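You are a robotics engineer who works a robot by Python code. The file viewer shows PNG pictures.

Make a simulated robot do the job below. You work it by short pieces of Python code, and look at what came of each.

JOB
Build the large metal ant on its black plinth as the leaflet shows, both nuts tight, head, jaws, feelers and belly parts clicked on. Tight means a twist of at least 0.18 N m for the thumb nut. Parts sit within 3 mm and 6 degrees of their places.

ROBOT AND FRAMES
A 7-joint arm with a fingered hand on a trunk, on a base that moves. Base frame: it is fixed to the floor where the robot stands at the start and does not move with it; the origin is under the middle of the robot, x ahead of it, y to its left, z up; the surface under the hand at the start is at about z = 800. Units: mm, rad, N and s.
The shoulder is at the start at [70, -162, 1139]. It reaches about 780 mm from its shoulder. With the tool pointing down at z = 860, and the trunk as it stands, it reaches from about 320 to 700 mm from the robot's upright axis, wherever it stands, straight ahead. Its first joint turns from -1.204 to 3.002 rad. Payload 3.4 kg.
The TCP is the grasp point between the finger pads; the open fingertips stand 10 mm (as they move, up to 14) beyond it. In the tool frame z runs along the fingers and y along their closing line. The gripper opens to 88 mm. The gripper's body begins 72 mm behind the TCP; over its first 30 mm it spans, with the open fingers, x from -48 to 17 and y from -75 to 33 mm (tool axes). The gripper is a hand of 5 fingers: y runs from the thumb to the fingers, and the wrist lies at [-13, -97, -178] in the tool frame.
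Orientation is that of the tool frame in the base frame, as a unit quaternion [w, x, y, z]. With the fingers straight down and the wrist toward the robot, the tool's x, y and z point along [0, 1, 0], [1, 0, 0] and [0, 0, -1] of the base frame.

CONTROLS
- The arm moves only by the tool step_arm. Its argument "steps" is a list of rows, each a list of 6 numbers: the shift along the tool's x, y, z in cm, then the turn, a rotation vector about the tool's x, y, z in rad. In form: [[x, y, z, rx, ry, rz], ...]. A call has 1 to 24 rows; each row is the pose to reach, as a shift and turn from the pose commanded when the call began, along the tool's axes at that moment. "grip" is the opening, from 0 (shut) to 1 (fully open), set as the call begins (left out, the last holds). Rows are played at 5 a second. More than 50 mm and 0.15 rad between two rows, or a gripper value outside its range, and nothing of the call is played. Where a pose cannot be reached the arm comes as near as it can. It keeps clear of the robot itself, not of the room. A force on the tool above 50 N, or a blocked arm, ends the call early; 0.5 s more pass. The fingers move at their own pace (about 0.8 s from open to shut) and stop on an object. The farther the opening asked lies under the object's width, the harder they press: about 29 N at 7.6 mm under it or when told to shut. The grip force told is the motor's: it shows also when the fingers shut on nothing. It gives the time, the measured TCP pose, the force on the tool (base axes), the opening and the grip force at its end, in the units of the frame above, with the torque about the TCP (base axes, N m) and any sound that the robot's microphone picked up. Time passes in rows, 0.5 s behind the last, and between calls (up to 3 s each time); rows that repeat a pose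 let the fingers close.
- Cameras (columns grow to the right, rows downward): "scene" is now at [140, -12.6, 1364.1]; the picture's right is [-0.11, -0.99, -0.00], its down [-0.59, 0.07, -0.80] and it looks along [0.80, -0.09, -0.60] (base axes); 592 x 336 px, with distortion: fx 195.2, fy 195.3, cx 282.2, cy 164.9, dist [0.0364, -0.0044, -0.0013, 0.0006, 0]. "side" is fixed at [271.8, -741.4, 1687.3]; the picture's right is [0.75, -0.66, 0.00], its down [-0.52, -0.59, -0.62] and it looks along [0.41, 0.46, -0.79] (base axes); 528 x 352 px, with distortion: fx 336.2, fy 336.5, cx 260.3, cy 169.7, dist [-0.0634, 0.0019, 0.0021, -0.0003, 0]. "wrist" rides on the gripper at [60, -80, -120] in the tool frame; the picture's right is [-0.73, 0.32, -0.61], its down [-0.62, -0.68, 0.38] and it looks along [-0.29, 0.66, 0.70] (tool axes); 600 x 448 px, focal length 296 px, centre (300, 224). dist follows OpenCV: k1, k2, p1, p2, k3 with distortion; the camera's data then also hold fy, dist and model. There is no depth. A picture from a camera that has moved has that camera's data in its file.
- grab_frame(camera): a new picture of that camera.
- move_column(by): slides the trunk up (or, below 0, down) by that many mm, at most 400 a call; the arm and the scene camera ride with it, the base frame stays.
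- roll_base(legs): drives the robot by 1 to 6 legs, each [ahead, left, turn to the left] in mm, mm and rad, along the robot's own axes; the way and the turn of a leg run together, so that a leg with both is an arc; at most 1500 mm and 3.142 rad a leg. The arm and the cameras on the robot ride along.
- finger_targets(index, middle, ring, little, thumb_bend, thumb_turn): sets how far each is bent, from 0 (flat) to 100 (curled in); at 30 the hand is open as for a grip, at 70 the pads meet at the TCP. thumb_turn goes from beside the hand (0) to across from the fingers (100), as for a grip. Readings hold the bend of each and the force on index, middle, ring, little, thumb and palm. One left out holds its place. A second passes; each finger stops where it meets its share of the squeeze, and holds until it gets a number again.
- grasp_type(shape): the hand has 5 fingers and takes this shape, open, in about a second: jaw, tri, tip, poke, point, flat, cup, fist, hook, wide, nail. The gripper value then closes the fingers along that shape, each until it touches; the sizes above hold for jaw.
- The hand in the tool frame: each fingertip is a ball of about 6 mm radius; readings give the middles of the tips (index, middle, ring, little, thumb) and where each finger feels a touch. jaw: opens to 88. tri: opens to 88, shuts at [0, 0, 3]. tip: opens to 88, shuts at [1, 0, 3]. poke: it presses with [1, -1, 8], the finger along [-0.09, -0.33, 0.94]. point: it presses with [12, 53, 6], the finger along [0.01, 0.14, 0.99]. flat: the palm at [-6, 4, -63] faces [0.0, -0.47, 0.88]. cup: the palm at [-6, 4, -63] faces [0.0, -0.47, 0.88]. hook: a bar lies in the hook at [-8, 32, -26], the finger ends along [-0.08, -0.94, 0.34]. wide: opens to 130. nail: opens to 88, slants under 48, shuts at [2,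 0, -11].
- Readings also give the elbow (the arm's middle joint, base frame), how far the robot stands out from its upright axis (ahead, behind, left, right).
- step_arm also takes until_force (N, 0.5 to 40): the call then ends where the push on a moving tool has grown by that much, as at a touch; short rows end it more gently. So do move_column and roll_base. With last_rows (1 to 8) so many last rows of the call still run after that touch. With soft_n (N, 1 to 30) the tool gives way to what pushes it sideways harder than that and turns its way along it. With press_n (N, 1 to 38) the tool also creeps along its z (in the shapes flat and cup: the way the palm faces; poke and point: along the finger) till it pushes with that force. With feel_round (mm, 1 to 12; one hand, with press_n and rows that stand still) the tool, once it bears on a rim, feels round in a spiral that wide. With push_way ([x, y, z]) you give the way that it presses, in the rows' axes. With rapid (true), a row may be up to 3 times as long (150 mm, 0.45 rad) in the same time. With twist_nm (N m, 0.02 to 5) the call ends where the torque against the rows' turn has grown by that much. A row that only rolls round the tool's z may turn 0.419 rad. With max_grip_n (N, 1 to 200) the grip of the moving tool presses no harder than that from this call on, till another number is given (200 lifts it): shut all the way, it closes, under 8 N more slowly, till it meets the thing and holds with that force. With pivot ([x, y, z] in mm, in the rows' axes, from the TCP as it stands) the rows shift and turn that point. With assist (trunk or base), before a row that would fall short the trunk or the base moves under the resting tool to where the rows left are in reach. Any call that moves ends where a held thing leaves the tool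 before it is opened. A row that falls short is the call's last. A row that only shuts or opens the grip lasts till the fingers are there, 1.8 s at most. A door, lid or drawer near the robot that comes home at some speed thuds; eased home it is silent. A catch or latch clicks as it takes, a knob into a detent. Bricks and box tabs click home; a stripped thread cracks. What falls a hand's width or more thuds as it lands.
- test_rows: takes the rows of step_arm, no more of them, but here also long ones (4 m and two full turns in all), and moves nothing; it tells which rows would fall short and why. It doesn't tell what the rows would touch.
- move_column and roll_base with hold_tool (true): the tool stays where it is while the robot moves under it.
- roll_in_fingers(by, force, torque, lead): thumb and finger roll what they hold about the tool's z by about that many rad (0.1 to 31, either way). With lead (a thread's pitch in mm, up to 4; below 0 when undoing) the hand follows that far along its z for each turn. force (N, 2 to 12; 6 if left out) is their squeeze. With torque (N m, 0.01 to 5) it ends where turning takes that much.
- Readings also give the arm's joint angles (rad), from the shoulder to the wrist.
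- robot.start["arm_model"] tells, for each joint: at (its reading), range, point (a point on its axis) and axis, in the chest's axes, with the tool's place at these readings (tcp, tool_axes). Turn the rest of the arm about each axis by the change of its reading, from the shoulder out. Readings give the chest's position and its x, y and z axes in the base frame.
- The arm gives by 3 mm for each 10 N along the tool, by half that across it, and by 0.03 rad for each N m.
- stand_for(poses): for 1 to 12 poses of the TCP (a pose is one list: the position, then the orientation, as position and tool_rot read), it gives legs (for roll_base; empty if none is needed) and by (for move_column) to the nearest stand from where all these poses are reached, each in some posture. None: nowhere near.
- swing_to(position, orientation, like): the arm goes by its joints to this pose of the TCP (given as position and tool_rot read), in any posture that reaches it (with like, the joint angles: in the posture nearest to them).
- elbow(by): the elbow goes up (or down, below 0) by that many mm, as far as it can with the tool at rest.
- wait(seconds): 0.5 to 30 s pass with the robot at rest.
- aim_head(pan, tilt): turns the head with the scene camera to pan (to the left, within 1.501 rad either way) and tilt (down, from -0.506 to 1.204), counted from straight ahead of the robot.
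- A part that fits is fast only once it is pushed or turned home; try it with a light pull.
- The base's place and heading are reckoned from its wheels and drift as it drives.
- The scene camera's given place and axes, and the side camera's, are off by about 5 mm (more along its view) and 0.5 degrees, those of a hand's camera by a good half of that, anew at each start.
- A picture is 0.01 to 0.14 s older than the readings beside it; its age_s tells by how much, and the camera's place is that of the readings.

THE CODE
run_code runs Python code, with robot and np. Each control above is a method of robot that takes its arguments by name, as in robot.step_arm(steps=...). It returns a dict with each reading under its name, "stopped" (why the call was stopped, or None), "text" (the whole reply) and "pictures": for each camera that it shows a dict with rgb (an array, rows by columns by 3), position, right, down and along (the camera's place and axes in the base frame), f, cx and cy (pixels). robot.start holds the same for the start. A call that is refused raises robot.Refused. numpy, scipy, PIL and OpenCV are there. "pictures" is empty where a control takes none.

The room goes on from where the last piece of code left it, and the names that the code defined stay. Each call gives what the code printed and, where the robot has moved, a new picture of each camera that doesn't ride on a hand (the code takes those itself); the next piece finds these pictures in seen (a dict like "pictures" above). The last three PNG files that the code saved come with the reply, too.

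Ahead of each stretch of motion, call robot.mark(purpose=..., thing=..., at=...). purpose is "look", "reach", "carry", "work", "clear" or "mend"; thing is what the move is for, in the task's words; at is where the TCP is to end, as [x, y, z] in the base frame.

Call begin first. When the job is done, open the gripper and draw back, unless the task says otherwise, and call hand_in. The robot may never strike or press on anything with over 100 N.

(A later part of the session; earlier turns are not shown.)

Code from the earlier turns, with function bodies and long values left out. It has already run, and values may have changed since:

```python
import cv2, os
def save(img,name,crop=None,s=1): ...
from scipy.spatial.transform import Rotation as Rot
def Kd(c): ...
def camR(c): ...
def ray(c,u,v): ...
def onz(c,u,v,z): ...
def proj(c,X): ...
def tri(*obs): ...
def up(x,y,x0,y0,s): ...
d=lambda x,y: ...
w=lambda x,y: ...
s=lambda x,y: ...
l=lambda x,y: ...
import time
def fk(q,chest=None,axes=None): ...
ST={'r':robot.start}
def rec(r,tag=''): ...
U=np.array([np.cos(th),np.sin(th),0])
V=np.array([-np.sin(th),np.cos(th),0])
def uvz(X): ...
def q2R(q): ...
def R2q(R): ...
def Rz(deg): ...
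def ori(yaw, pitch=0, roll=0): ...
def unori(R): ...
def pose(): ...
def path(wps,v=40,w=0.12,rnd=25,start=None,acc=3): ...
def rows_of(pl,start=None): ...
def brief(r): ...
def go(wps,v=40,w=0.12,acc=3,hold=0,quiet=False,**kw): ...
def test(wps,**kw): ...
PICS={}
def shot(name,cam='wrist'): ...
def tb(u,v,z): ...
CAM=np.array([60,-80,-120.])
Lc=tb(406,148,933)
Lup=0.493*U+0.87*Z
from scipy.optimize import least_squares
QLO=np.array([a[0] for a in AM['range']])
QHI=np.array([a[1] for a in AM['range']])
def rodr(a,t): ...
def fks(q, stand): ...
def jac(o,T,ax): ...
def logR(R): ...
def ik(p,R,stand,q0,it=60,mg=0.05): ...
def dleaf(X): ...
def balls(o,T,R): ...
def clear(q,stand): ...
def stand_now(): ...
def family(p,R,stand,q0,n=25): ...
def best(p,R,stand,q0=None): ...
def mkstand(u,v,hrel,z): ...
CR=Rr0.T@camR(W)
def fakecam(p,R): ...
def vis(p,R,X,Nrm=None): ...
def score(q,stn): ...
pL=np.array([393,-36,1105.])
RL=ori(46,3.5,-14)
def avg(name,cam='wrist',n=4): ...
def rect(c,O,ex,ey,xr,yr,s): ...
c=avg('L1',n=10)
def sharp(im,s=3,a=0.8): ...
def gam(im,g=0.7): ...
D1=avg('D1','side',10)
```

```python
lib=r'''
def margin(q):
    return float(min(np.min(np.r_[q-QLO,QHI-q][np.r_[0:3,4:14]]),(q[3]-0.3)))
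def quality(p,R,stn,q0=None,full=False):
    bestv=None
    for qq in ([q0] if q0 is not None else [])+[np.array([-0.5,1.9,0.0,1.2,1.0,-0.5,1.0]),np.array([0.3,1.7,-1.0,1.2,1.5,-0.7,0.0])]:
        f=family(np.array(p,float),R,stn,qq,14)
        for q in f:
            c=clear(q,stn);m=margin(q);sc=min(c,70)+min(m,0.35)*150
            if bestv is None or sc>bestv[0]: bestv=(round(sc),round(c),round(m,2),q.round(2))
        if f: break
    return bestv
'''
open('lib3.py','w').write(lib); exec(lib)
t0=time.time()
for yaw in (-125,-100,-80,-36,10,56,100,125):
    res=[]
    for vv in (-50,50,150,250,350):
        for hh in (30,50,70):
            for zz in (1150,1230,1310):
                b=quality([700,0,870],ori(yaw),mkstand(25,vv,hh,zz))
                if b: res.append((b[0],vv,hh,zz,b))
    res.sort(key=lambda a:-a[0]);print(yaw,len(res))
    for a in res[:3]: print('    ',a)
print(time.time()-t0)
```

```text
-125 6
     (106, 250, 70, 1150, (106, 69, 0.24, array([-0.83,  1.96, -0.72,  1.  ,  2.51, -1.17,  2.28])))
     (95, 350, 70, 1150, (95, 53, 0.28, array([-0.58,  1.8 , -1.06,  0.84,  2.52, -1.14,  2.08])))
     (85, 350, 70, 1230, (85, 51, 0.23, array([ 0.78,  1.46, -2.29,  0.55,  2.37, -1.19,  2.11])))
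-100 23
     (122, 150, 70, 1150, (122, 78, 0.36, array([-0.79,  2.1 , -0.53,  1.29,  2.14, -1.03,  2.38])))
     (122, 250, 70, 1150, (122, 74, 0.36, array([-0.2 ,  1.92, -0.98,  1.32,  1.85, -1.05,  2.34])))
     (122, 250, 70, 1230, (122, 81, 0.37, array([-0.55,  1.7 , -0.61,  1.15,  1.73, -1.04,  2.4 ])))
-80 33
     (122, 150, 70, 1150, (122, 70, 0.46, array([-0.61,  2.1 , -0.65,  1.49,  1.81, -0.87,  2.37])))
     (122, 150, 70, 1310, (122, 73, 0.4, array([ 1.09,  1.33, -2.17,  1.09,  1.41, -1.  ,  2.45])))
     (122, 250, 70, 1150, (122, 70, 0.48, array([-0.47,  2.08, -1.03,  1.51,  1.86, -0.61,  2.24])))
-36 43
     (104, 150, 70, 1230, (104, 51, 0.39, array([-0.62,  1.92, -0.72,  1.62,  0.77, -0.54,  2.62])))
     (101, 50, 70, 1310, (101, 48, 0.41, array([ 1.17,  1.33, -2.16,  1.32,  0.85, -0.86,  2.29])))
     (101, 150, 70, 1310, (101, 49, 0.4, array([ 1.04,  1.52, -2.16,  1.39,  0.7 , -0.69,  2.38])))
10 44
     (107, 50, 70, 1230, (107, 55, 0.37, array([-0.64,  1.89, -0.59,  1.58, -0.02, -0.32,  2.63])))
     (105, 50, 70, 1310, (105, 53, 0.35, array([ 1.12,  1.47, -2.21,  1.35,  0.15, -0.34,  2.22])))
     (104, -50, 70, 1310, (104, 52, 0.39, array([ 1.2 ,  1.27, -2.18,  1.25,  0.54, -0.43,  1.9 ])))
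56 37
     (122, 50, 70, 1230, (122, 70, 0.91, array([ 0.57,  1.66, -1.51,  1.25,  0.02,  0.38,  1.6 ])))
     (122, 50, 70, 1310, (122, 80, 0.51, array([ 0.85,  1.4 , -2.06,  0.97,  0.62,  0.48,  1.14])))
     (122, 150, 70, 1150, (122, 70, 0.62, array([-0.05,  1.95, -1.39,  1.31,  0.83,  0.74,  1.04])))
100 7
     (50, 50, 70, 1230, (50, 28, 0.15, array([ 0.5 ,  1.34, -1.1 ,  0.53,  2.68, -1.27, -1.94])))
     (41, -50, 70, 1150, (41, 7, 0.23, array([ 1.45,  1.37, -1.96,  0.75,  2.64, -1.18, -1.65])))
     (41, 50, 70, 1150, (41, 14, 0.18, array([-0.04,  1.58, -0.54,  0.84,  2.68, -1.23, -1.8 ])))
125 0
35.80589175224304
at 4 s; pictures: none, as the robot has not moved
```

```python
for vv in (-60,-20,20):
  for zz in (1180,1230):
    stn=mkstand(22,vv,65,zz);print(vv,zz)
    for k,p,ys in [('sp1',[648,-256,832],(0,30)),('sp2',[619,-473,832],(-40,-15,10)),('rod1',[696,24,828],(10,30,45)),('rod2',[702,-23,828],(10,30,45))]:
        print('   ',k,[(y,(quality(p,ori(y),stn) or [None]*3)[1:3]) for y in ys])
```

```text
-60 1180
    sp1 [(0, (97, 0.35)), (30, (129, 0.41))]
    sp2 [(-40, (153, 0.35)), (-15, (126, 0.42)), (10, (172, 0.36))]
    rod1 [(10, (18, 0.41)), (30, (24, 0.41)), (45, (28, 0.4))]
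    rod2 [(10, (22, 0.38)), (30, (29, 0.35)), (45, (33, 0.34))]
-60 1230
    sp1 [(0, (88, 0.37)), (30, (117, 0.4))]
    sp2 [(-40, (136, 0.4)), (-15, (190, 0.29)), (10, (145, 0.03))]
    rod1 [(10, (26, 0.36)), (30, (33, 0.37)), (45, (39, 0.4))]
    rod2 [(10, (30, 0.44)), (30, (38, 0.43)), (45, (42, 0.41))]
-20 1180
    sp1 [(0, (88, 0.35)), (30, (115, 0.35))]
    sp2 [(-40, (99, 0.37)), (-15, (160, 0.2)), (10, [None, None])]
    rod1 [(10, (31, 0.05)), (30, (42, 0.07)), (45, (25, 0.44))]
    rod2 [(10, (15, 0.79)), (30, (21, 0.8)), (45, (25, 0.77))]
-20 1230
    sp1 [(0, (79, 0.38)), (30, (99, 0.42))]
    sp2 [(-40, (92, 0.38)), (-15, (120, 0.27)), (10, [None, None])]
    rod1 [(10, (26, 0.44)), (30, (34, 0.34)), (45, (40, 0.38))]
    rod2 [(10, (31, 0.4)), (30, (38, 0.38)), (45, (37, 0.45))]
20 1180
    sp1 [(0, (81, 0.36)), (30, (91, 0.36))]
    sp2 [(-40, (53, 0.38)), (-15, (100, 0.08)), (10, [None, None])]
    rod1 [(10, (10, 0.74)), (30, (17, 0.76)), (45, (40, 0.21))]
    rod2 [(10, (37, 0.35)), (30, (42, 0.45)), (45, (48, 0.35))]
20 1230
    sp1 [(0, (70, 0.12)), (30, (76, 0.43))]
    sp2 [(-40, (72, 0.18)), (-15, [None, None]), (10, [None, None])]
    rod1 [(10, (25, 0.39)), (30, (30, 0.61)), (45, (36, 0.7))]
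    rod2 [(10, (29, 0.6)), (30, (36, 0.53)), (45, (32, 0.39))]
at 4 s; pictures: none, as the robot has not moved
```

```python
lib=r'''
def base_to(stn,hold=True,trunk=True,quiet=False):
    x,y,h,z=stand_now();dh=np.radians(stn[2]-h);dxy=Rz(-h)[:2,:2]@(np.array(stn[:2])-[x,y])
    if abs(dh)>1e-3:
        A=np.array([[np.sin(dh),-(1-np.cos(dh))],[1-np.cos(dh),np.sin(dh)]])/dh;dxy=np.linalg.solve(A,dxy)
    r=rec(robot.roll_base(legs=[[float(dxy[0]),float(dxy[1]),float(dh)]],hold_tool=hold))
    if not quiet: brief(r)
    if trunk and not r['stopped'] and abs(stn[3]-stand_now()[3])>12:
        r=rec(robot.move_column(by=float(stn[3]-stand_now()[3]),hold_tool=hold)); 
        if not quiet: brief(r)
    s_=stand_now();print('stand uv',uvz(np.r_[s_[:2],s_[3]]),'hrel',s_[2]+10.7,'elbow',r['elbow']);return r
'''
open('lib4.py','w').write(lib); exec(lib)
pH=np.array([520,-340,1040.])
robot.mark(purpose="reach",thing="first spacer",at=[648,-256,835])
r=go([([405,-170,1112],ori(20,1,-6)),([470,-290,1100],ori(-10)),(pH,ori(-20))])
avg('T1'); avg('D2','side')
save(PICS['T1']['rgb'],'a.png',None,2)
stn=mkstand(22,-50,65,1230)
q=np.array(r['joint angles'])
for f in np.linspace(0,1,9):
    s_=stand_now()*(1-f)+stn*f;s_[3]=stand_now()[3];q,ok=ik(pH,ori(-20),s_,q);print(ok,q,round(clear(q,s_)))
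```

```text
t 7.5 pos [ 519.4 -339.3 1041.2] ypr [-19.63   0.09  -0.07] F [0.0, -1.2, -0.7] T [0.02, -0.04, 0.02] w 87.4 ff 0.1 [0.0, 0.0, 0.0, 0.0, 0.0, 0.0] q [-0.658, 2.065, 0.648, 1.834, 1.354, -1.038, 1.084] stopped: None
   > joints allow a turn about the tool's z of: [1.047, -1.571]
   err [-0.6  0.7  1.2]
True [-0.66  2.07  0.65  1.83  1.36 -1.04  1.09] 116
True [-0.49  1.86  0.57  1.91  1.28 -1.19  1.06] 116
True [ 0.19  1.67  0.01  1.97  1.21 -1.36  1.01] 116
True [ 0.54  2.   -0.57  2.02  1.33 -1.06  1.1 ] 116
True [ 0.69  2.17 -0.83  2.06  1.37 -0.95  1.1 ] 116
True [ 0.79  2.32 -1.02  2.09  1.4  -0.87  1.08] 116
True [ 0.87  2.46 -1.17  2.1   1.42 -0.82  1.04] 116
True [ 1.24  2.52 -1.27  2.09  1.35 -1.09  0.93] 116
False [ 1.52  2.52 -1.27  2.01  1.27 -1.36  0.81] 115
at 8 s; pictures: scene, side, a.png
```

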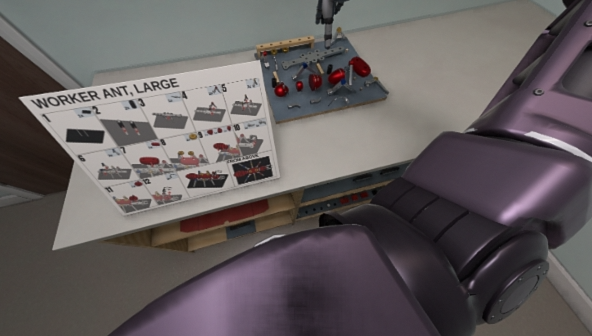

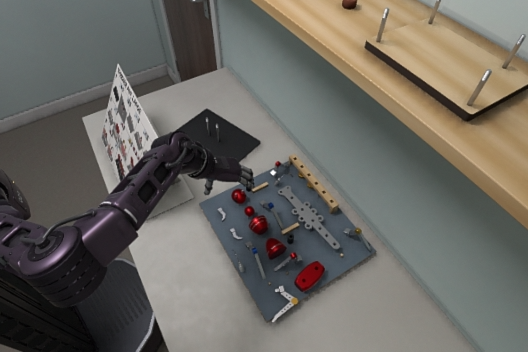

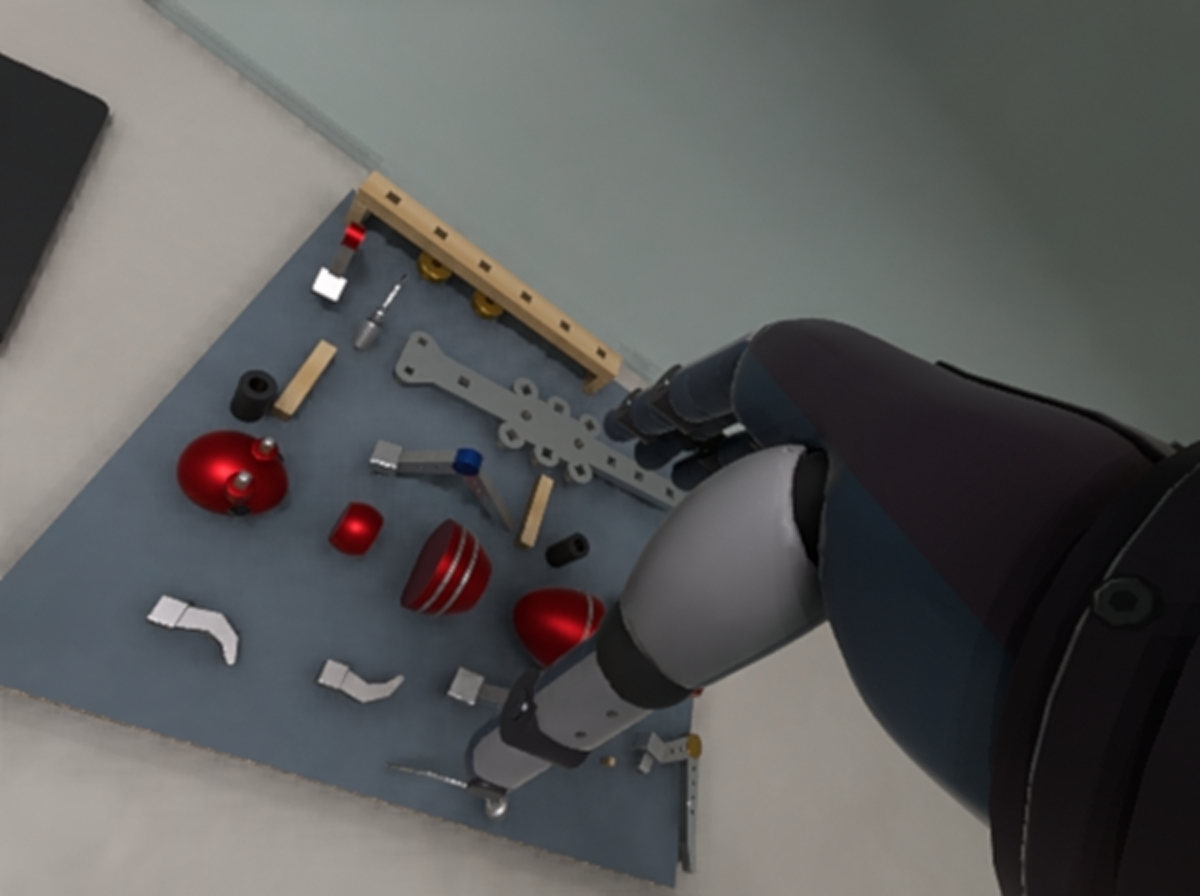

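```python
pH=np.array([612,-240,950.]);RH=ori(-35)
q,ok=ik(pH,RH,stand_now(),np.array(ST['r']['joint angles']));print(ok,q,clear(q,stand_now()))
for f in np.linspace(0,1,9):
    s_=stand_now()*(1-f)+stn*f;s_[3]=stand_now()[3];q,ok=ik(pH,RH,s_,q);print(ok,q,round(clear(q,s_)))
q,ok=ik(pH,RH,stn,q);print(ok,q,round(clear(q,stn)))
test([(pH,RH)]);
```

```text
False [-1.1   2.52  0.77  1.55  1.26 -1.01  1.65] 47.36802405404518
False [-1.1   2.52  0.77  1.55  1.26 -1.01  1.65] 47
True [-1.05  2.39  0.71  1.61  1.23 -1.06  1.69] 48
True [-0.96  2.22  0.63  1.71  1.18 -1.11  1.72] 48
True [-0.84  2.04  0.55  1.79  1.12 -1.18  1.72] 48
True [-0.66  1.82  0.46  1.86  1.03 -1.32  1.66] 48
True [ 0.11  1.76 -0.32  1.91  1.02 -1.32  1.66] 48
True [ 0.28  1.99 -0.71  1.96  1.1  -1.09  1.79] 48
True [ 0.37  2.14 -0.97  1.99  1.12 -0.94  1.86] 48
True [ 0.44  2.25 -1.19  2.    1.11 -0.83  1.91] 48
True [ 0.45  2.02 -1.35  1.94  0.81 -0.82  2.17] 48
every row is in reach
fingertips at the last pose, as now bent (base frame): [[656.0, -264.0, 948.0], [649.0, -276.0, 947.0], [640.0, -288.0, 950.0], [631.0, -297.0, 966.0], [572.0, -211.0, 949.0]]
at 8 s; pictures: scene, side
```

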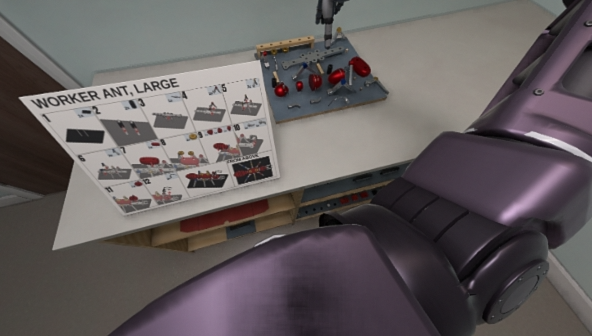

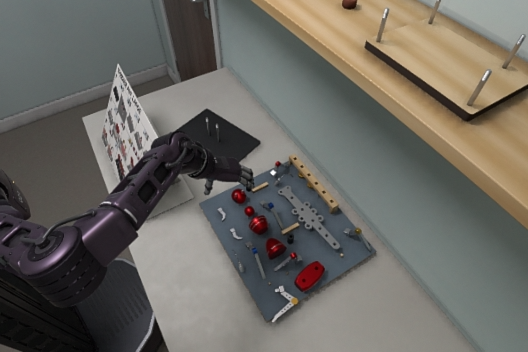

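```python
pH=np.array([622,-272,940.]);RH=ori(-25)
r=go([(pH,RH)])
r=rec(robot.grasp_type(shape='tri'));brief(r);print(r['bend'],r['fingertips'])
avg('T2');save(PICS['T2']['rgb'],'a.png',None,2)
```

```text
t 9.7 pos [ 622.2 -273.5  939.9] ypr [-25.32   0.04  -0.16] F [0.3, 0.4, 0.7] T [0.0, 0.0, 0.03] w 87.4 ff 0.1 [0.0, 0.0, 0.1, 0.0, 0.1, 0.0] q [-1.145, 2.473, 0.742, 1.443, 1.288, -0.846, 1.393] stopped: None
   > joints allow a turn about the tool's z of: [0.175, -0.524]
   err [ 0.2 -1.5 -0.1]
t 10.6 pos [ 622.2 -273.5  940. ] ypr [-25.32  -0.12  -0.19] F [0.4, 1.2, 0.4] T [0.03, 0.02, -0.05] w 86.5 ff 0.0 [0.0, 0.2, 0.0, 0.0, 0.1, 0.1] q [-1.145, 2.473, 0.742, 1.443, 1.288, -0.846, 1.393] stopped: None
[31.0, 30.0, 93.0, 93.0, 30.0, 97.0] [[6.8, 49.0, 1.5], [-7.6, 49.8, 2.8], [-21.5, -7.1, -44.1], [-30.5, -7.1, -48.5], [0.2, -50.8, 0.4]]
at 11 s; pictures: scene, side, a.png
```

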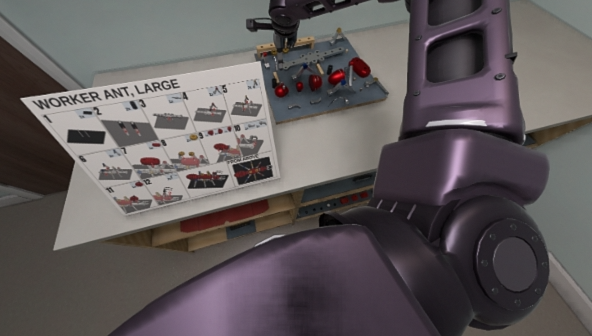

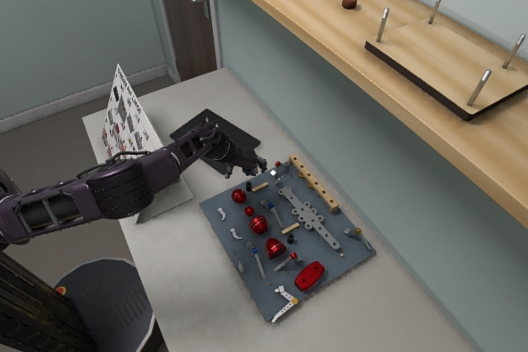

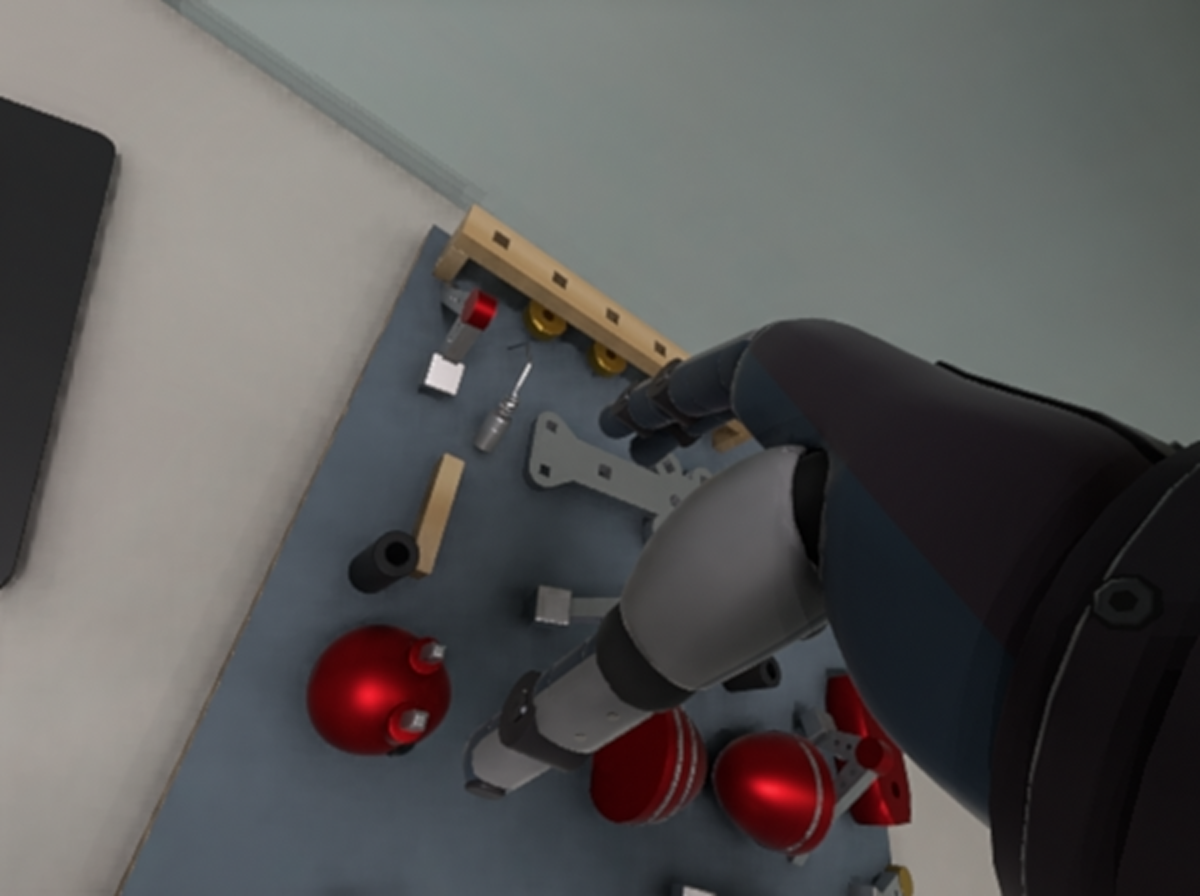

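```python
lib=r'''
def zoom(c,box,s=6,g=0.7,pts=None,lines=None,step=10,sh=0.6):
    x0,y0,x1,y1=[int(round(b)) for b in box];H,Wd=c['rgb'].shape[:2]
    x0=max(x0,0);y0=max(y0,0);x1=min(x1,Wd);y1=min(y1,H)
    im=cv2.resize(c['rgb'][y0:y1,x0:x1],None,fx=s,fy=s,interpolation=cv2.INTER_LANCZOS4)
    im=np.ascontiguousarray(gam(sharp(im,s*0.9,sh),g))
    f=lambda p:(int(round(((p[0]-x0+.5)*s-.5)*16)),int(round(((p[1]-y0+.5)*s-.5)*16)))
    for x in range(-(-x0//step)*step,x1,step):
        X=int((x-x0+.5)*s);cv2.line(im,(X,0),(X,8),(255,255,0),1);cv2.putText(im,str(x),(X-12,20),0,0.38,(255,255,0),1,cv2.LINE_AA)
    for y in range(-(-y0//step)*step,y1,step):
        Y=int((y-y0+.5)*s);cv2.line(im,(0,Y),(8,Y),(255,255,0),1);cv2.putText(im,str(y),(10,Y+4),0,0.38,(255,255,0),1,cv2.LINE_AA)
    if pts is not None:
        for p in np.atleast_2d(pts): cv2.circle(im,f(p),40,(0,255,0),1,cv2.LINE_AA,4)
    for L in (lines or []):
        col=(0,255,0)
        if isinstance(L,tuple): L,col=L
        L=np.atleast_2d(L)
        if np.abs(L).max()>5000: continue
        for a,b in zip(L[:-1],L[1:]): cv2.line(im,f(a),f(b),col,1,cv2.LINE_AA,4)
    ZI.append((x0,y0,s)); return im
ZI=[]
def circ(C,r,n=(0,0,1),k=32):
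    n=np.array(n,float);n/=np.linalg.norm(n);a=np.cross(n,[1,0,0] if abs(n[0])<.9 else [0,1,0]);a/=np.linalg.norm(a);b=np.cross(n,a)
    t=np.linspace(0,2*np.pi,k+1)[:,None];return np.array(C)+r*(np.cos(t)*a+np.sin(t)*b)
def ball(c,C,r): return circ(C,r,np.array(C)-c['position'])
def tpose(c): return np.array(c['r']['position'],float),q2R(c['r']['tool_rot'])
def blob(c,u,v,rad=4,dark=True):
    g=c['rgb'].astype(float).mean(2);g=cv2.resize(g,None,fx=4,fy=4,interpolation=cv2.INTER_CUBIC)
    for it in range(4):
        U_,V_=(u+.5)*4-.5,(v+.5)*4-.5;R_=int(rad*4)+2;ys,xs=np.mgrid[int(V_)-R_:int(V_)+R_+1,int(U_)-R_:int(U_)+R_+1]
        d_=np.hypot(xs-U_,ys-V_);p=g[ys,xs]*(1 if dark else -1);m=d_<=rad*4
        bg=np.median(p[m&(d_>rad*3.2)]);lo=np.percentile(p[m],8);w_=np.clip((bg-p)/(bg-lo+1e-6)*2-.5,0,1)*m
        u=((xs*w_).sum()/w_.sum()+.5)/4-.5;v=((ys*w_).sum()/w_.sum()+.5)/4-.5
    return np.array([u,v])
def hcat(*ims):
    H=max(i.shape[0] for i in ims);return np.hstack([np.pad(i,((0,H-i.shape[0]),(0,4),(0,0))) for i in ims])
def vcat(*ims):
    H=max(i.shape[1] for i in ims);return np.vstack([np.pad(i,((0,4),(0,H-i.shape[1]),(0,0))) for i in ims])
'''
open('lib5.py','w').write(lib); exec(lib)
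PICS['W0']['r']={k:v for k,v in robot.start.items() if k!='pictures'}
c=PICS['T2'];p,R=tpose(c)
L=[proj(c,ball(c,p+R@np.array(t),6)) for t in c['r']['fingertips']]
save(zoom(c,(150,90,360,410),4,lines=L),'a.png')
save(zoom(PICS['T1'],(70,70,360,360),4.5),'b.png')
save(zoom(PICS['W0'],(150,140,350,360),6),'c.png')
```

```text
at 11 s; pictures: a.png, b.png, c.png
```

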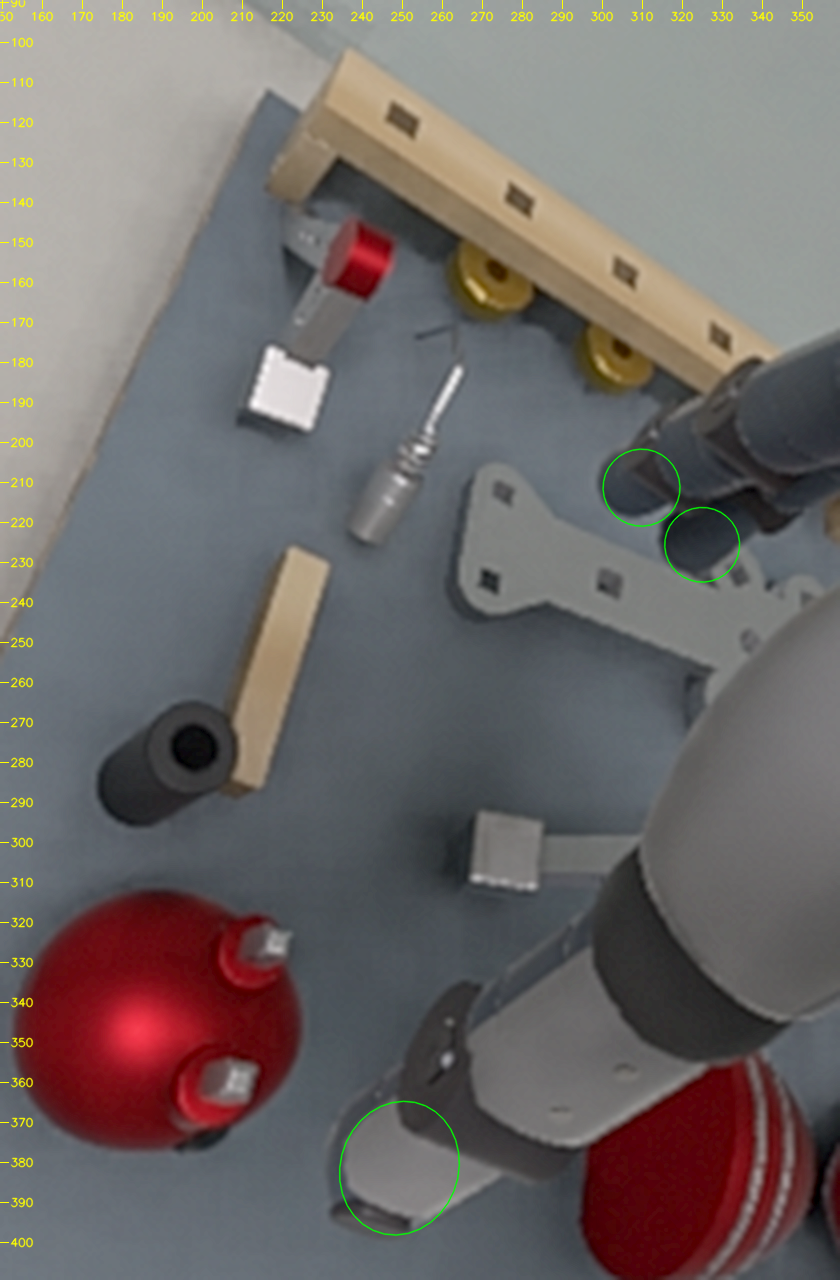

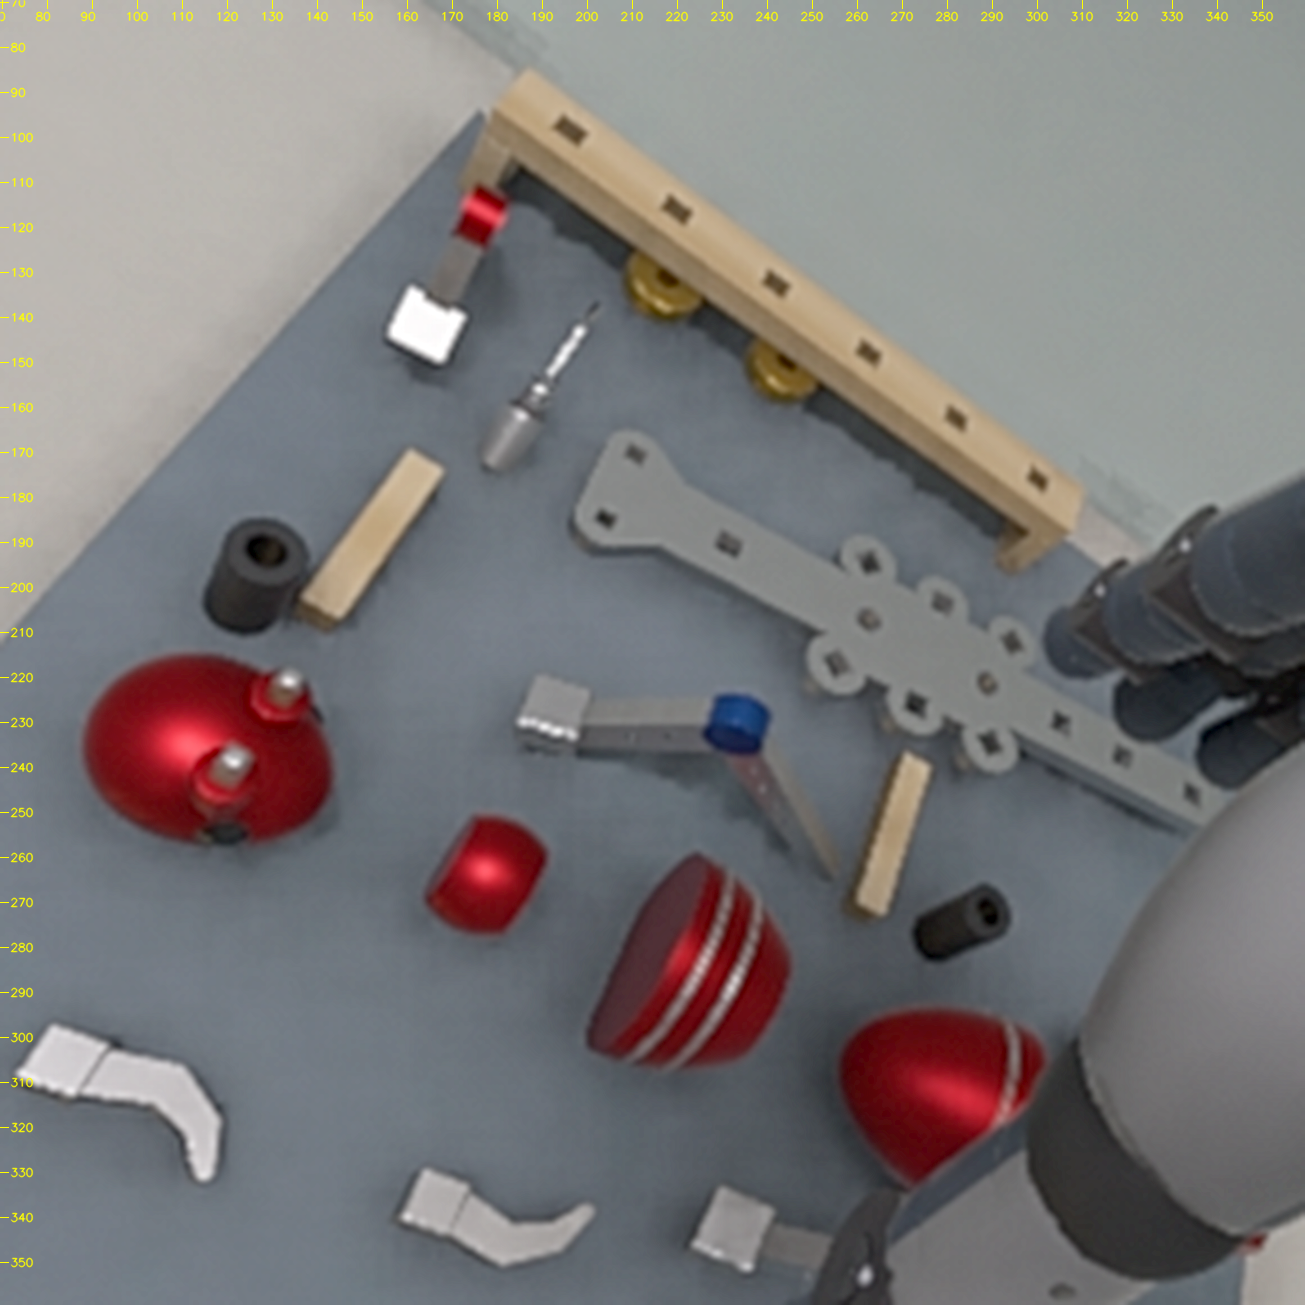

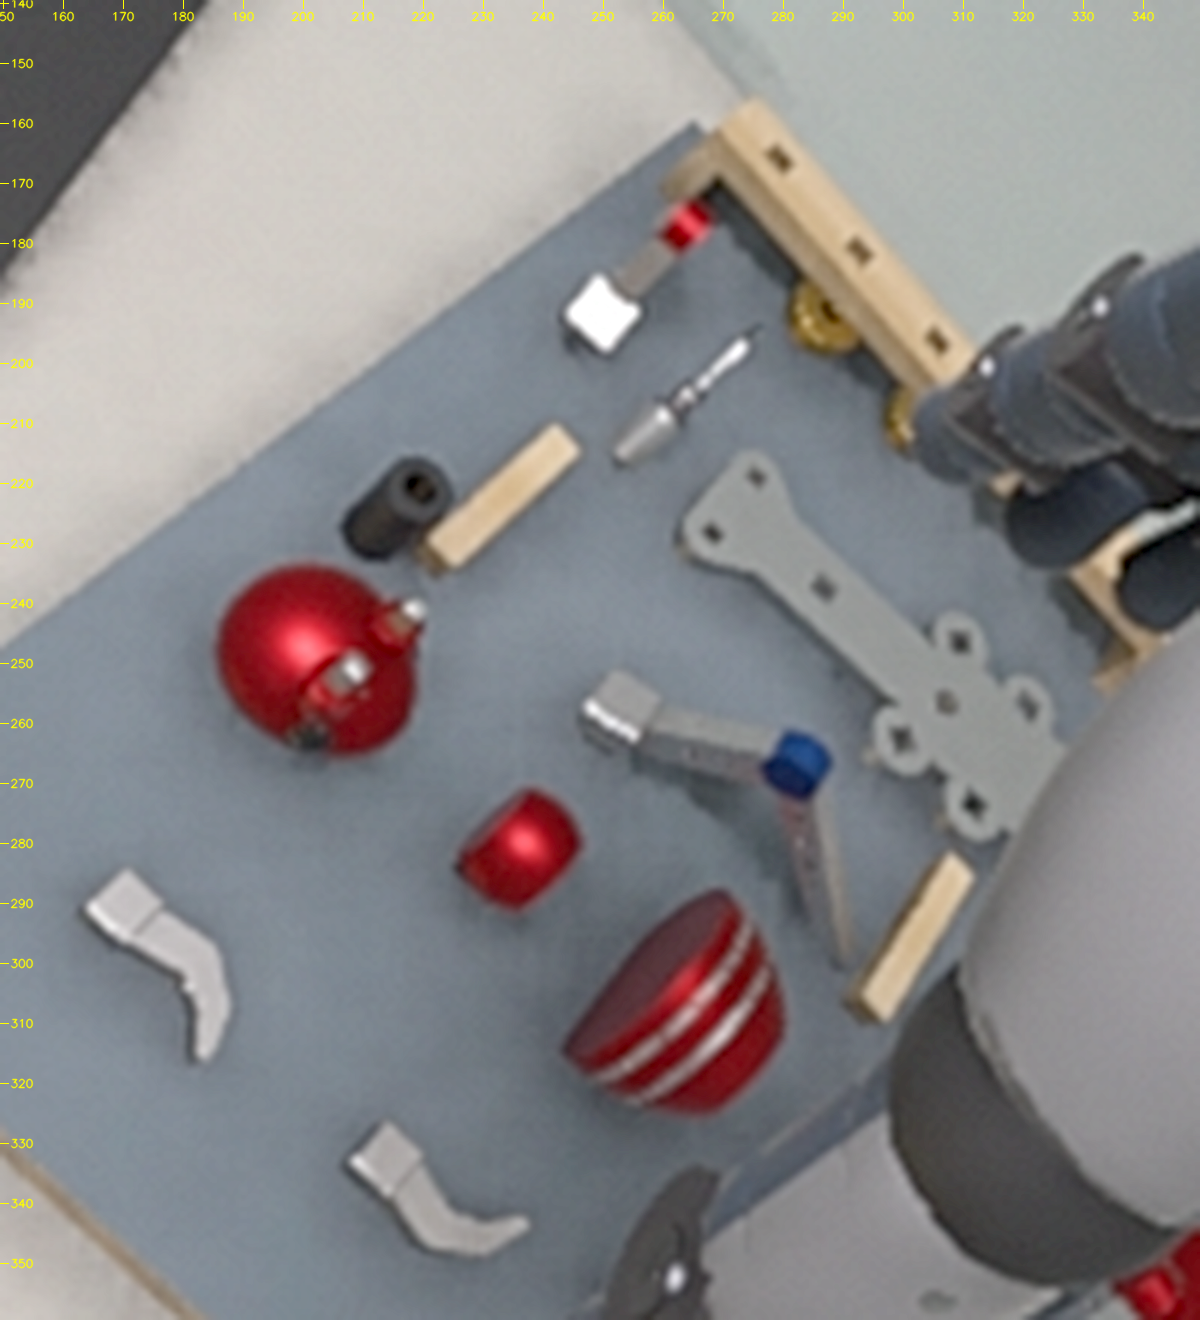

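```python
lib=r'''
OBS={};EPO={};CAL=dict(he=np.zeros(6),ep={0:np.zeros(3)},pp={},X={});ZFIX={}
def add(pic,z,pts,refine=()):
    x0,y0,s=z
    for k,(x,y) in pts.items():
        uv=np.array(up(x,y,x0,y0,s))
        if any(k.startswith(a) for a in refine):
            b=blob(PICS[pic],*uv,rad=RAD[0])
            if np.linalg.norm(b-uv)<1.0: uv=b
        OBS.setdefault(pic,{})[k]=uv
RAD=[5]
def epT(e):
    # odometry frame -> world frame, turning about a point on the table
    C=np.array([650,-200,0.]);R=Rz(np.degrees(e[2]));return R,C-R@C+np.array([e[0],e[1],0])
CRn=CR.copy()
def wcam(name,he=None,ep=None,pp=None,world=True):
    c=PICS[name];he=CAL['he'] if he is None else he
    p,R=tpose(c)
    if world:
        pp=CAL['pp'].get(name,np.zeros(6)) if pp is None else pp
        p=p+pp[:3];R=Rot.from_rotvec(pp[3:]).as_matrix()@R
        Re,te=epT(CAL['ep'][EPO.get(name,0)] if ep is None else ep);p=Re@p+te;R=Re@R
    M=R@CRn@Rot.from_rotvec(he[3:]).as_matrix()
    return dict(position=p+R@(CAM+he[:3]),right=M[:,0],down=M[:,1],along=M[:,2],f=296.3,cx=300.,cy=224.,rgb=c['rgb'],r=c['r'],tp=p,tR=R,M=M)
def pj(c,X):
    Xc=(np.atleast_2d(X)-c['position'])@c['M'];return (np.array([300,224.])+296.3*Xc[:,:2]/Xc[:,2:]).squeeze()
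TOBS=[]
def bundle(pics=None,verbose=True,fit_he=True):
    pics=[p for p in (pics or OBS)]
    cnt={}
    for p in pics:
        for k in OBS[p]: cnt[k]=cnt.get(k,0)+1
    names=[k for k in cnt if cnt[k]>1 or k in ZFIX]
    eps=sorted({EPO.get(p,0) for p in pics}-{0})
    for e in eps: CAL['ep'].setdefault(e,CAL['ep'][max(CAL['ep'])].copy())
    for k in names:
        if k not in CAL['X']:
            o=[(wcam(p),*OBS[p][k]) for p in pics if k in OBS[p]]
            CAL['X'][k]=tri(*o)[0] if k not in ZFIX else onz(*o[0],ZFIX[k][0])
    x0=np.r_[CAL['he'],np.ravel([CAL['ep'][e] for e in eps]),np.ravel([CAL['pp'].get(p,np.zeros(6)) for p in pics]),np.ravel([CAL['X'][k] for k in names])]
    ne,npc=len(eps),len(pics);idx={k:i for i,k in enumerate(names)}
    ob=[(np.array([idx[k] for k in OBS[p] if k in idx],int),np.array([OBS[p][k] for k in OBS[p] if k in idx]).reshape(-1,2)) for p in pics]
    zf=[(idx[k],*ZFIX[k]) for k in ZFIX if k in idx]
    def un(x): return x[:6],x[6:6+3*ne].reshape(-1,3),x[6+3*ne:6+3*ne+6*npc].reshape(-1,6),x[6+3*ne+6*npc:].reshape(-1,3)
    def f(x,det=False):
        he,ep,pp,X=un(x);res=[]
        for i,p in enumerate(pics):
            e=EPO.get(p,0);c=wcam(p,he,np.zeros(3) if e==0 else ep[eps.index(e)],pp[i])
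            res.append(((pj(c,X[ob[i][0]])-ob[i][1])/0.35).ravel())
        if det: return res
        M=CRn@Rot.from_rotvec(he[3:]).as_matrix()
        for t,uv,sg in TOBS:
            Xc=(np.array(t)-CAM-he[:3])@M;res.append((np.array([300,224.])+296.3*Xc[:2]/Xc[2]-uv)/sg)
        res+=[he/np.array([2,2,2,.005,.005,.005]),(ep/np.array([30,30,.05])).ravel(),(pp/np.array([.25,.25,.25,.001,.001,.001])).ravel(),np.array([(X[i,2]-z)/s for i,z,s in zf])]
        return np.concatenate(res)
    sol=least_squares(f,x0,loss='soft_l1',f_scale=2,x_scale='jac',max_nfev=25)
    he,ep,pp,X=un(sol.x);CAL['he']=he
    for e,v in zip(eps,ep): CAL['ep'][e]=v
    for p,v in zip(pics,pp): CAL['pp'][p]=v
    for k,v in zip(names,X): CAL['X'][k]=v
    if verbose:
        sd=np.sqrt(np.diag(np.linalg.pinv(sol.jac.T@sol.jac)))
        print('he',he[:3],np.degrees(he[3:]),'sd',sd[:3],np.degrees(sd[3:6]))
        for e in eps: print('epoch',e,CAL['ep'][e][:2],round(np.degrees(CAL['ep'][e][2]),2))
        for p,r_,o,q in zip(pics,f(sol.x,True),ob,pp):
            r_=r_.reshape(-1,2)*.35;n_=np.linalg.norm(r_,axis=1)
            print(p,len(r_),'rms',np.sqrt((n_**2).mean()).round(2),'pp',q[:3],np.degrees(q[3:]),[(names[i],round(float(a),1)) for i,a in zip(o[0],n_) if a>1])
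'''
open('lib6.py','w').write(lib); exec(lib)
RF=('rack_h','sp_')
add('T2',(150,90,4),dict(rack_h1=(402,119),rack_h2=(520,200),rack_h3=(625,273),rack_h4=(720,338),sp_jf=(504,492),sp_jn=(489,580),sp_head=(610,583),spacer1=(194,747),pinF=(277,941),pinN=(237,1081),st1a=(291,546),st1b=(331,566),st1c=(265,786),trayFL=(267,90),rackFL=(347,48),rackNL=(311,107),nut1=(497,269),nut2=(621,347),bA1=(479,812),bA2=(543,820),rA1=(269,346),rA2=(330,369),rA3=(312,431),rA4=(249,411),bAc=(508,850)),RF)
add('T1',(70,70,4.5),dict(rack_h1=(570,130),rack_h2=(677,209),rack_h3=(776,283),rack_h4=(869,352),rack_h5=(956,417),rack_h6=(1038,478),sp_jf=(635,453),sp_jn=(606,518),sp_head=(729,543),sp_r1=(869,619),sp_r2=(988,683),sp_f1=(869,562),sp_f2=(943,601),sp_f3=(1013,642),sp_n1=(836,664),sp_n2=(916,704),sp_n3=(991,744),sp_b1=(1061,721),sp_b2=(1122,755),sp_b3=(1192,793),spacer1=(266,550),spacer2=(988,909),pinF=(288,684),pinN=(235,760),st1a=(411,449),st1b=(446,470),st1c=(342,613),trayFL=(482,108),rackFL=(528,68),rackNL=(491,105),nut1=(667,274),nut2=(786,359),bA1=(538,674),bA2=(592,686),rA1=(414,285),rA2=(468,313),rA3=(443,366),rA4=(385,337),j1a=(52,1023),j1b=(15,1074),j1t=(204,1178),j2a=(425,1167),j2b=(398,1216),j2t=(592,1208),st2a=(907,751),st2b=(933,765),st2c=(888,912)),RF)
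RAD[0]=3.5
add('W0',(150,140,6),dict(rack_h1=(780,157),rack_h2=(860,251),rack_h3=(938,342),sp_jf=(757,476),sp_jn=(713,533),sp_head=(825,587),sp_r1=(947,703),sp_f1=(961,641),sp_f2=(1028,706),sp_n1=(902,739),sp_n2=(973,803),spacer1=(420,486),pinF=(414,609),pinN=(353,668),st1a=(556,422),st1b=(582,452),st1c=(455,562),trayFL=(696,121),rackFL=(757,97),rackNL=(716,124),bA1=(619,669),bA2=(661,694),rA1=(600,272),rA2=(643,313),rA3=(605,355),rA4=(563,313),j1a=(126,868),j1b=(82,909),j1t=(204,1060),j2a=(388,1121),j2b=(346,1162),j2t=(527,1224),st2a=(953,850),st2b=(975,876),st2c=(883,1020)),RF)
RAD[0]=5
bundle()
for k,v in CAL['X'].items(): print(k,v,uvz(v))
```

```text
he [-0.75  0.59  0.01] [-0.26  0.05 -0.06] sd [1.68 1.62 2.  ] [0.18 0.15 0.19]
T2 24 rms 0.32 pp [0.03 0.12 0.08] [ 0.02 -0.04 -0.03] []
T1 38 rms 0.29 pp [-0.07 -0.18 -0.03] [-0.04  0.04  0.  ] [('pinF', 1.1)]
W0 35 rms 0.31 pp [ 0.04  0.06 -0.05] [0.01 0.01 0.02] []
rack_h1 [ 820.71 -285.4   850.15] [ 859.43 -128.06  850.15]
rack_h2 [ 813.59 -322.8   850.26] [ 859.38 -166.13  850.26]
rack_h3 [ 806.09 -359.98  850.75] [ 858.92 -204.06  850.75]
rack_h4 [ 798.96 -397.1   850.92] [ 858.79 -241.85  850.92]
sp_jf [ 738.11 -338.32  821.59] [ 788.09 -195.39  821.59]
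sp_jn [ 710.64 -335.06  821.22] [ 760.49 -197.3   821.22]
sp_head [ 719.51 -373.29  823.54] [ 776.31 -233.21  823.54]
spacer1 [ 645.81 -257.22  843.47] [ 682.34 -132.84  843.47]
pinF [ 610.19 -272.02  855.62] [ 650.08 -154.    855.62]
pinN [ 588.26 -267.87  856.32] [ 627.77 -153.99  856.32]
st1a [ 702.63 -278.87  824.84] [ 742.19 -143.56  824.84]
st1b [ 700.32 -289.06  825.18] [ 741.82 -154.    825.18]
st1c [ 645.32 -278.01  827.86] [ 685.71 -153.36  827.86]
trayFL [ 854.   -261.83  808.77] [887.76 -98.71 808.77]
rackFL [ 836.9  -268.35  849.23] [ 872.17 -108.3   849.23]
rackNL [ 818.57 -263.23  843.35] [ 853.21 -106.67  843.35]
nut1 [ 809.03 -330.71  827.28] [ 856.36 -174.75  827.28]
nut2 [ 801.84 -377.73  826.48] [ 858.03 -222.29  826.48]
bA1 [ 646.07 -327.11  832.72] [ 695.57 -201.47  832.72]
bA2 [ 644.43 -339.64  839.69] [ 696.28 -214.09  839.69]
rA1 [ 745.79 -263.23  836.7 ] [ 781.7  -120.18  836.7 ]
rA2 [ 746.2  -279.07  835.88] [ 785.04 -135.67  835.88]
rA3 [ 731.35 -278.76  828.85] [ 770.39 -138.12  828.85]
rA4 [ 729.36 -262.19  831.79] [ 765.36 -122.21  831.79]
sp_r1 [ 708.23 -421.72  832.54] [ 774.21 -282.9   832.54]
sp_f1 [ 730.2  -418.65  832.55] [ 795.23 -275.8   832.55]
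sp_f2 [ 730.64 -450.7   829.37] [ 801.62 -307.21  829.37]
sp_n1 [ 689.59 -414.45  829.3 ] [ 754.55 -279.21  829.3 ]
sp_n2 [ 686.03 -444.13  831.04] [ 756.56 -309.03  831.04]
j1a [ 535.95 -257.33  823.66] [ 574.41 -153.34  823.66]
j1b [ 525.94 -255.26  818.08] [ 564.19 -153.17  818.08]
j1t [ 511.87 -294.16  822.74] [ 557.59 -194.01  822.74]
j2a [ 521.61 -336.52  822.84] [ 575.02 -233.82  822.84]
j2b [ 511.72 -335.35  815.26] [ 565.09 -234.51  815.26]
j2t [ 519.03 -377.05  823.26] [ 580.01 -274.12  823.26]
st2a [ 664.75 -440.09  836.37] [ 734.9  -309.02  836.37]
st2b [ 671.44 -457.8   823.44] [ 744.77 -325.18  823.44]
st2c [ 622.01 -454.1   811.  ] [ 695.51 -330.72  811.  ]
at 11 s; pictures: none, as the robot has not moved
```

```python
r=base_to(mkstand(22,-50,65,1230))
r=rec(robot.aim_head(pan=-1.0,tilt=0.75))
EP=[1]
def snap(name,n=3):
    avg(name,'wrist',n);EPO[name]=EP[0];CAL['ep'].setdefault(EP[0],CAL['ep'][max(CAL['ep'])].copy());return wcam(name)
c=snap('T3')
ks=list(CAL['X'])
save(zoom(c,(150,90,360,410),4,pts=pj(c,[CAL['X'][k] for k in ks])),'a.png')
```

```text
t 14.9 pos [ 621.1 -275.   940.1] ypr [-25.32   0.04  -0.16] F [0.2, 0.8, -0.1] T [0.0, -0.02, 0.02] w 86.5 ff 0.0 [0.0, 0.1, 0.1, 0.0, 0.0, 0.0] q [-0.644, 1.686, 0.487, 1.761, 0.991, -1.187, 1.339] stopped: None
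   > cut short: leg 1
t 16.9 pos [ 622.2 -275.1  939.9] ypr [-25.32   0.04  -0.16] F [-0.4, -0.4, 0.0] T [-0.02, 0.03, 0.0] w 86.5 ff 0.1 [0.1, 0.0, 0.0, 0.0, 0.0, 0.1] q [-0.949, 1.805, 0.415, 1.689, 0.867, -0.897, 1.628] stopped: None
stand uv [   2.32  -23.07 1226.9 ] hrel 37.57172059163561 elbow [341.4, -367.2, 1255.3]
at 18 s; pictures: scene, side, a.png
```

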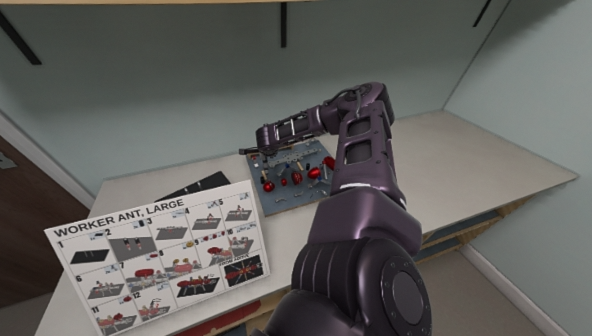

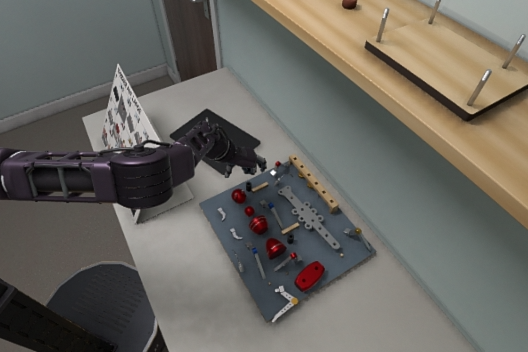

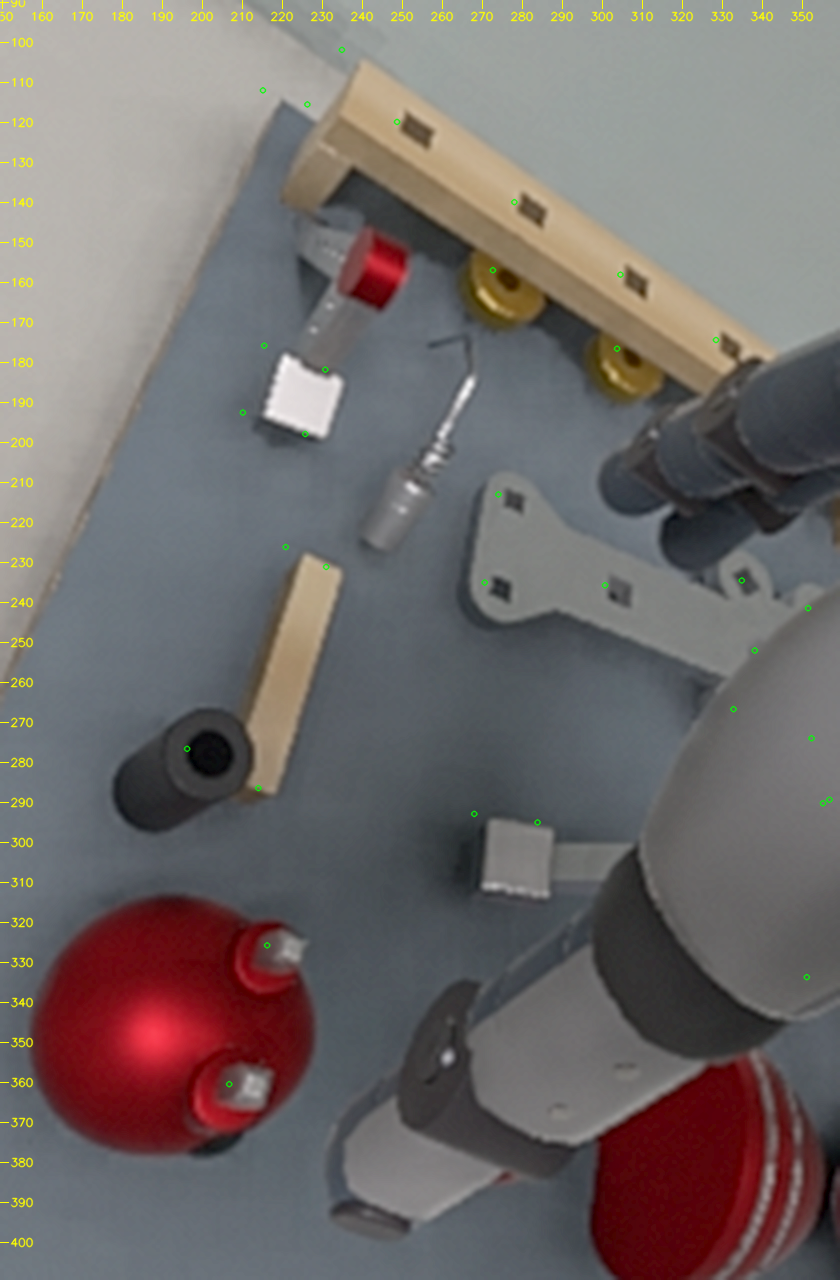

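```python
p,R=pose();q=np.array(ST['r']['joint angles'])
for s_ in (stand_now(),(stand_now()+mkstand(22,-50,65,1230))/2,mkstand(22,-50,65,1230)):
    print(s_)
    for qq in family(p,R,s_,q,40)[::3]:
        print('  ',qq,fks(qq,s_)[0][3],round(clear(qq,s_)))
print(ST['r']['text'])
```

```text
[  -2.    -23.1    26.87 1226.9 ]
   [-1.04  1.78  0.53  1.66  0.88 -0.91  1.58] [ 336.9  -367.39 1246.92] 75
   [-0.85  1.92  0.2   1.66  0.91 -0.78  1.72] [ 350.43 -349.18 1278.71] 75
   [-0.82  2.12 -0.05  1.66  0.92 -0.59  1.95] [ 370.66 -311.48 1315.95] 75
   [-0.86  2.31 -0.23  1.66  0.82 -0.41  2.25] [ 388.87 -266.51 1338.66] 75
   [-0.92  2.44 -0.34  1.66  0.63 -0.31  2.59] [ 400.51 -230.83 1346.39] 75
[   5.17  -38.16   40.59 1228.45]
   [-1.08  1.27  0.85  1.77  0.74 -1.13  1.34] [ 314.87 -382.17 1179.24] 75
   [-0.75  1.14  0.7   1.78  0.66 -1.26  1.17] [ 303.13 -376.06 1133.16] 75
[  12.33  -53.22   54.3  1230.  ]
   [-1.06  0.86  1.07  1.83  0.66 -1.24  1.12] [ 296.46 -364.12 1130.03] 75
time_s: 18.3
position: [622.5, -274.6, 940.3]
tool_rot: [0.001, 0.845, 0.535, -0.001]
force: [-0.4, 0.3, -0.5]
ft_torque: [-0.05, 0.01, -0.01]
gripper_width: 86.5
finger_force: 0.1
shape: tri
bend: [31.0, 30.0, 95.0, 96.0, 30.0, 97.0]
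finger forces: [0.1, 0.1, 0.1, 0.0, 0.0, 0.0]
fingertips: [[6.8, 49.0, 1.5], [-7.6, 49.8, 2.8], [-21.6, -5.1, -46.4], [-30.5, -7.4, -52.7], [0.2, -50.8, 0.4]]
joint angles: [-0.949, 1.805, 0.415, 1.691, 0.867, -0.899, 1.63]
elbow: [339.5, -366.9, 1252.4]
trunk travel left (down, up): [-716.0, 224.0]
robot x, y, heading: [-2.0, -23.1, 0.469]
stands out: [490.0, 261.0, 261.0, 563.0]
chest position: [-0.5, -27.6, 1226.9]
chest axes: [[0.8922, 0.4517, -0.0003], [-0.4517, 0.8922, 0.0026], [0.0014, -0.0022, 1.0]]
head pan, tilt: [-0.998, 0.75]
at 18 s; pictures: none, as the robot has not moved
```

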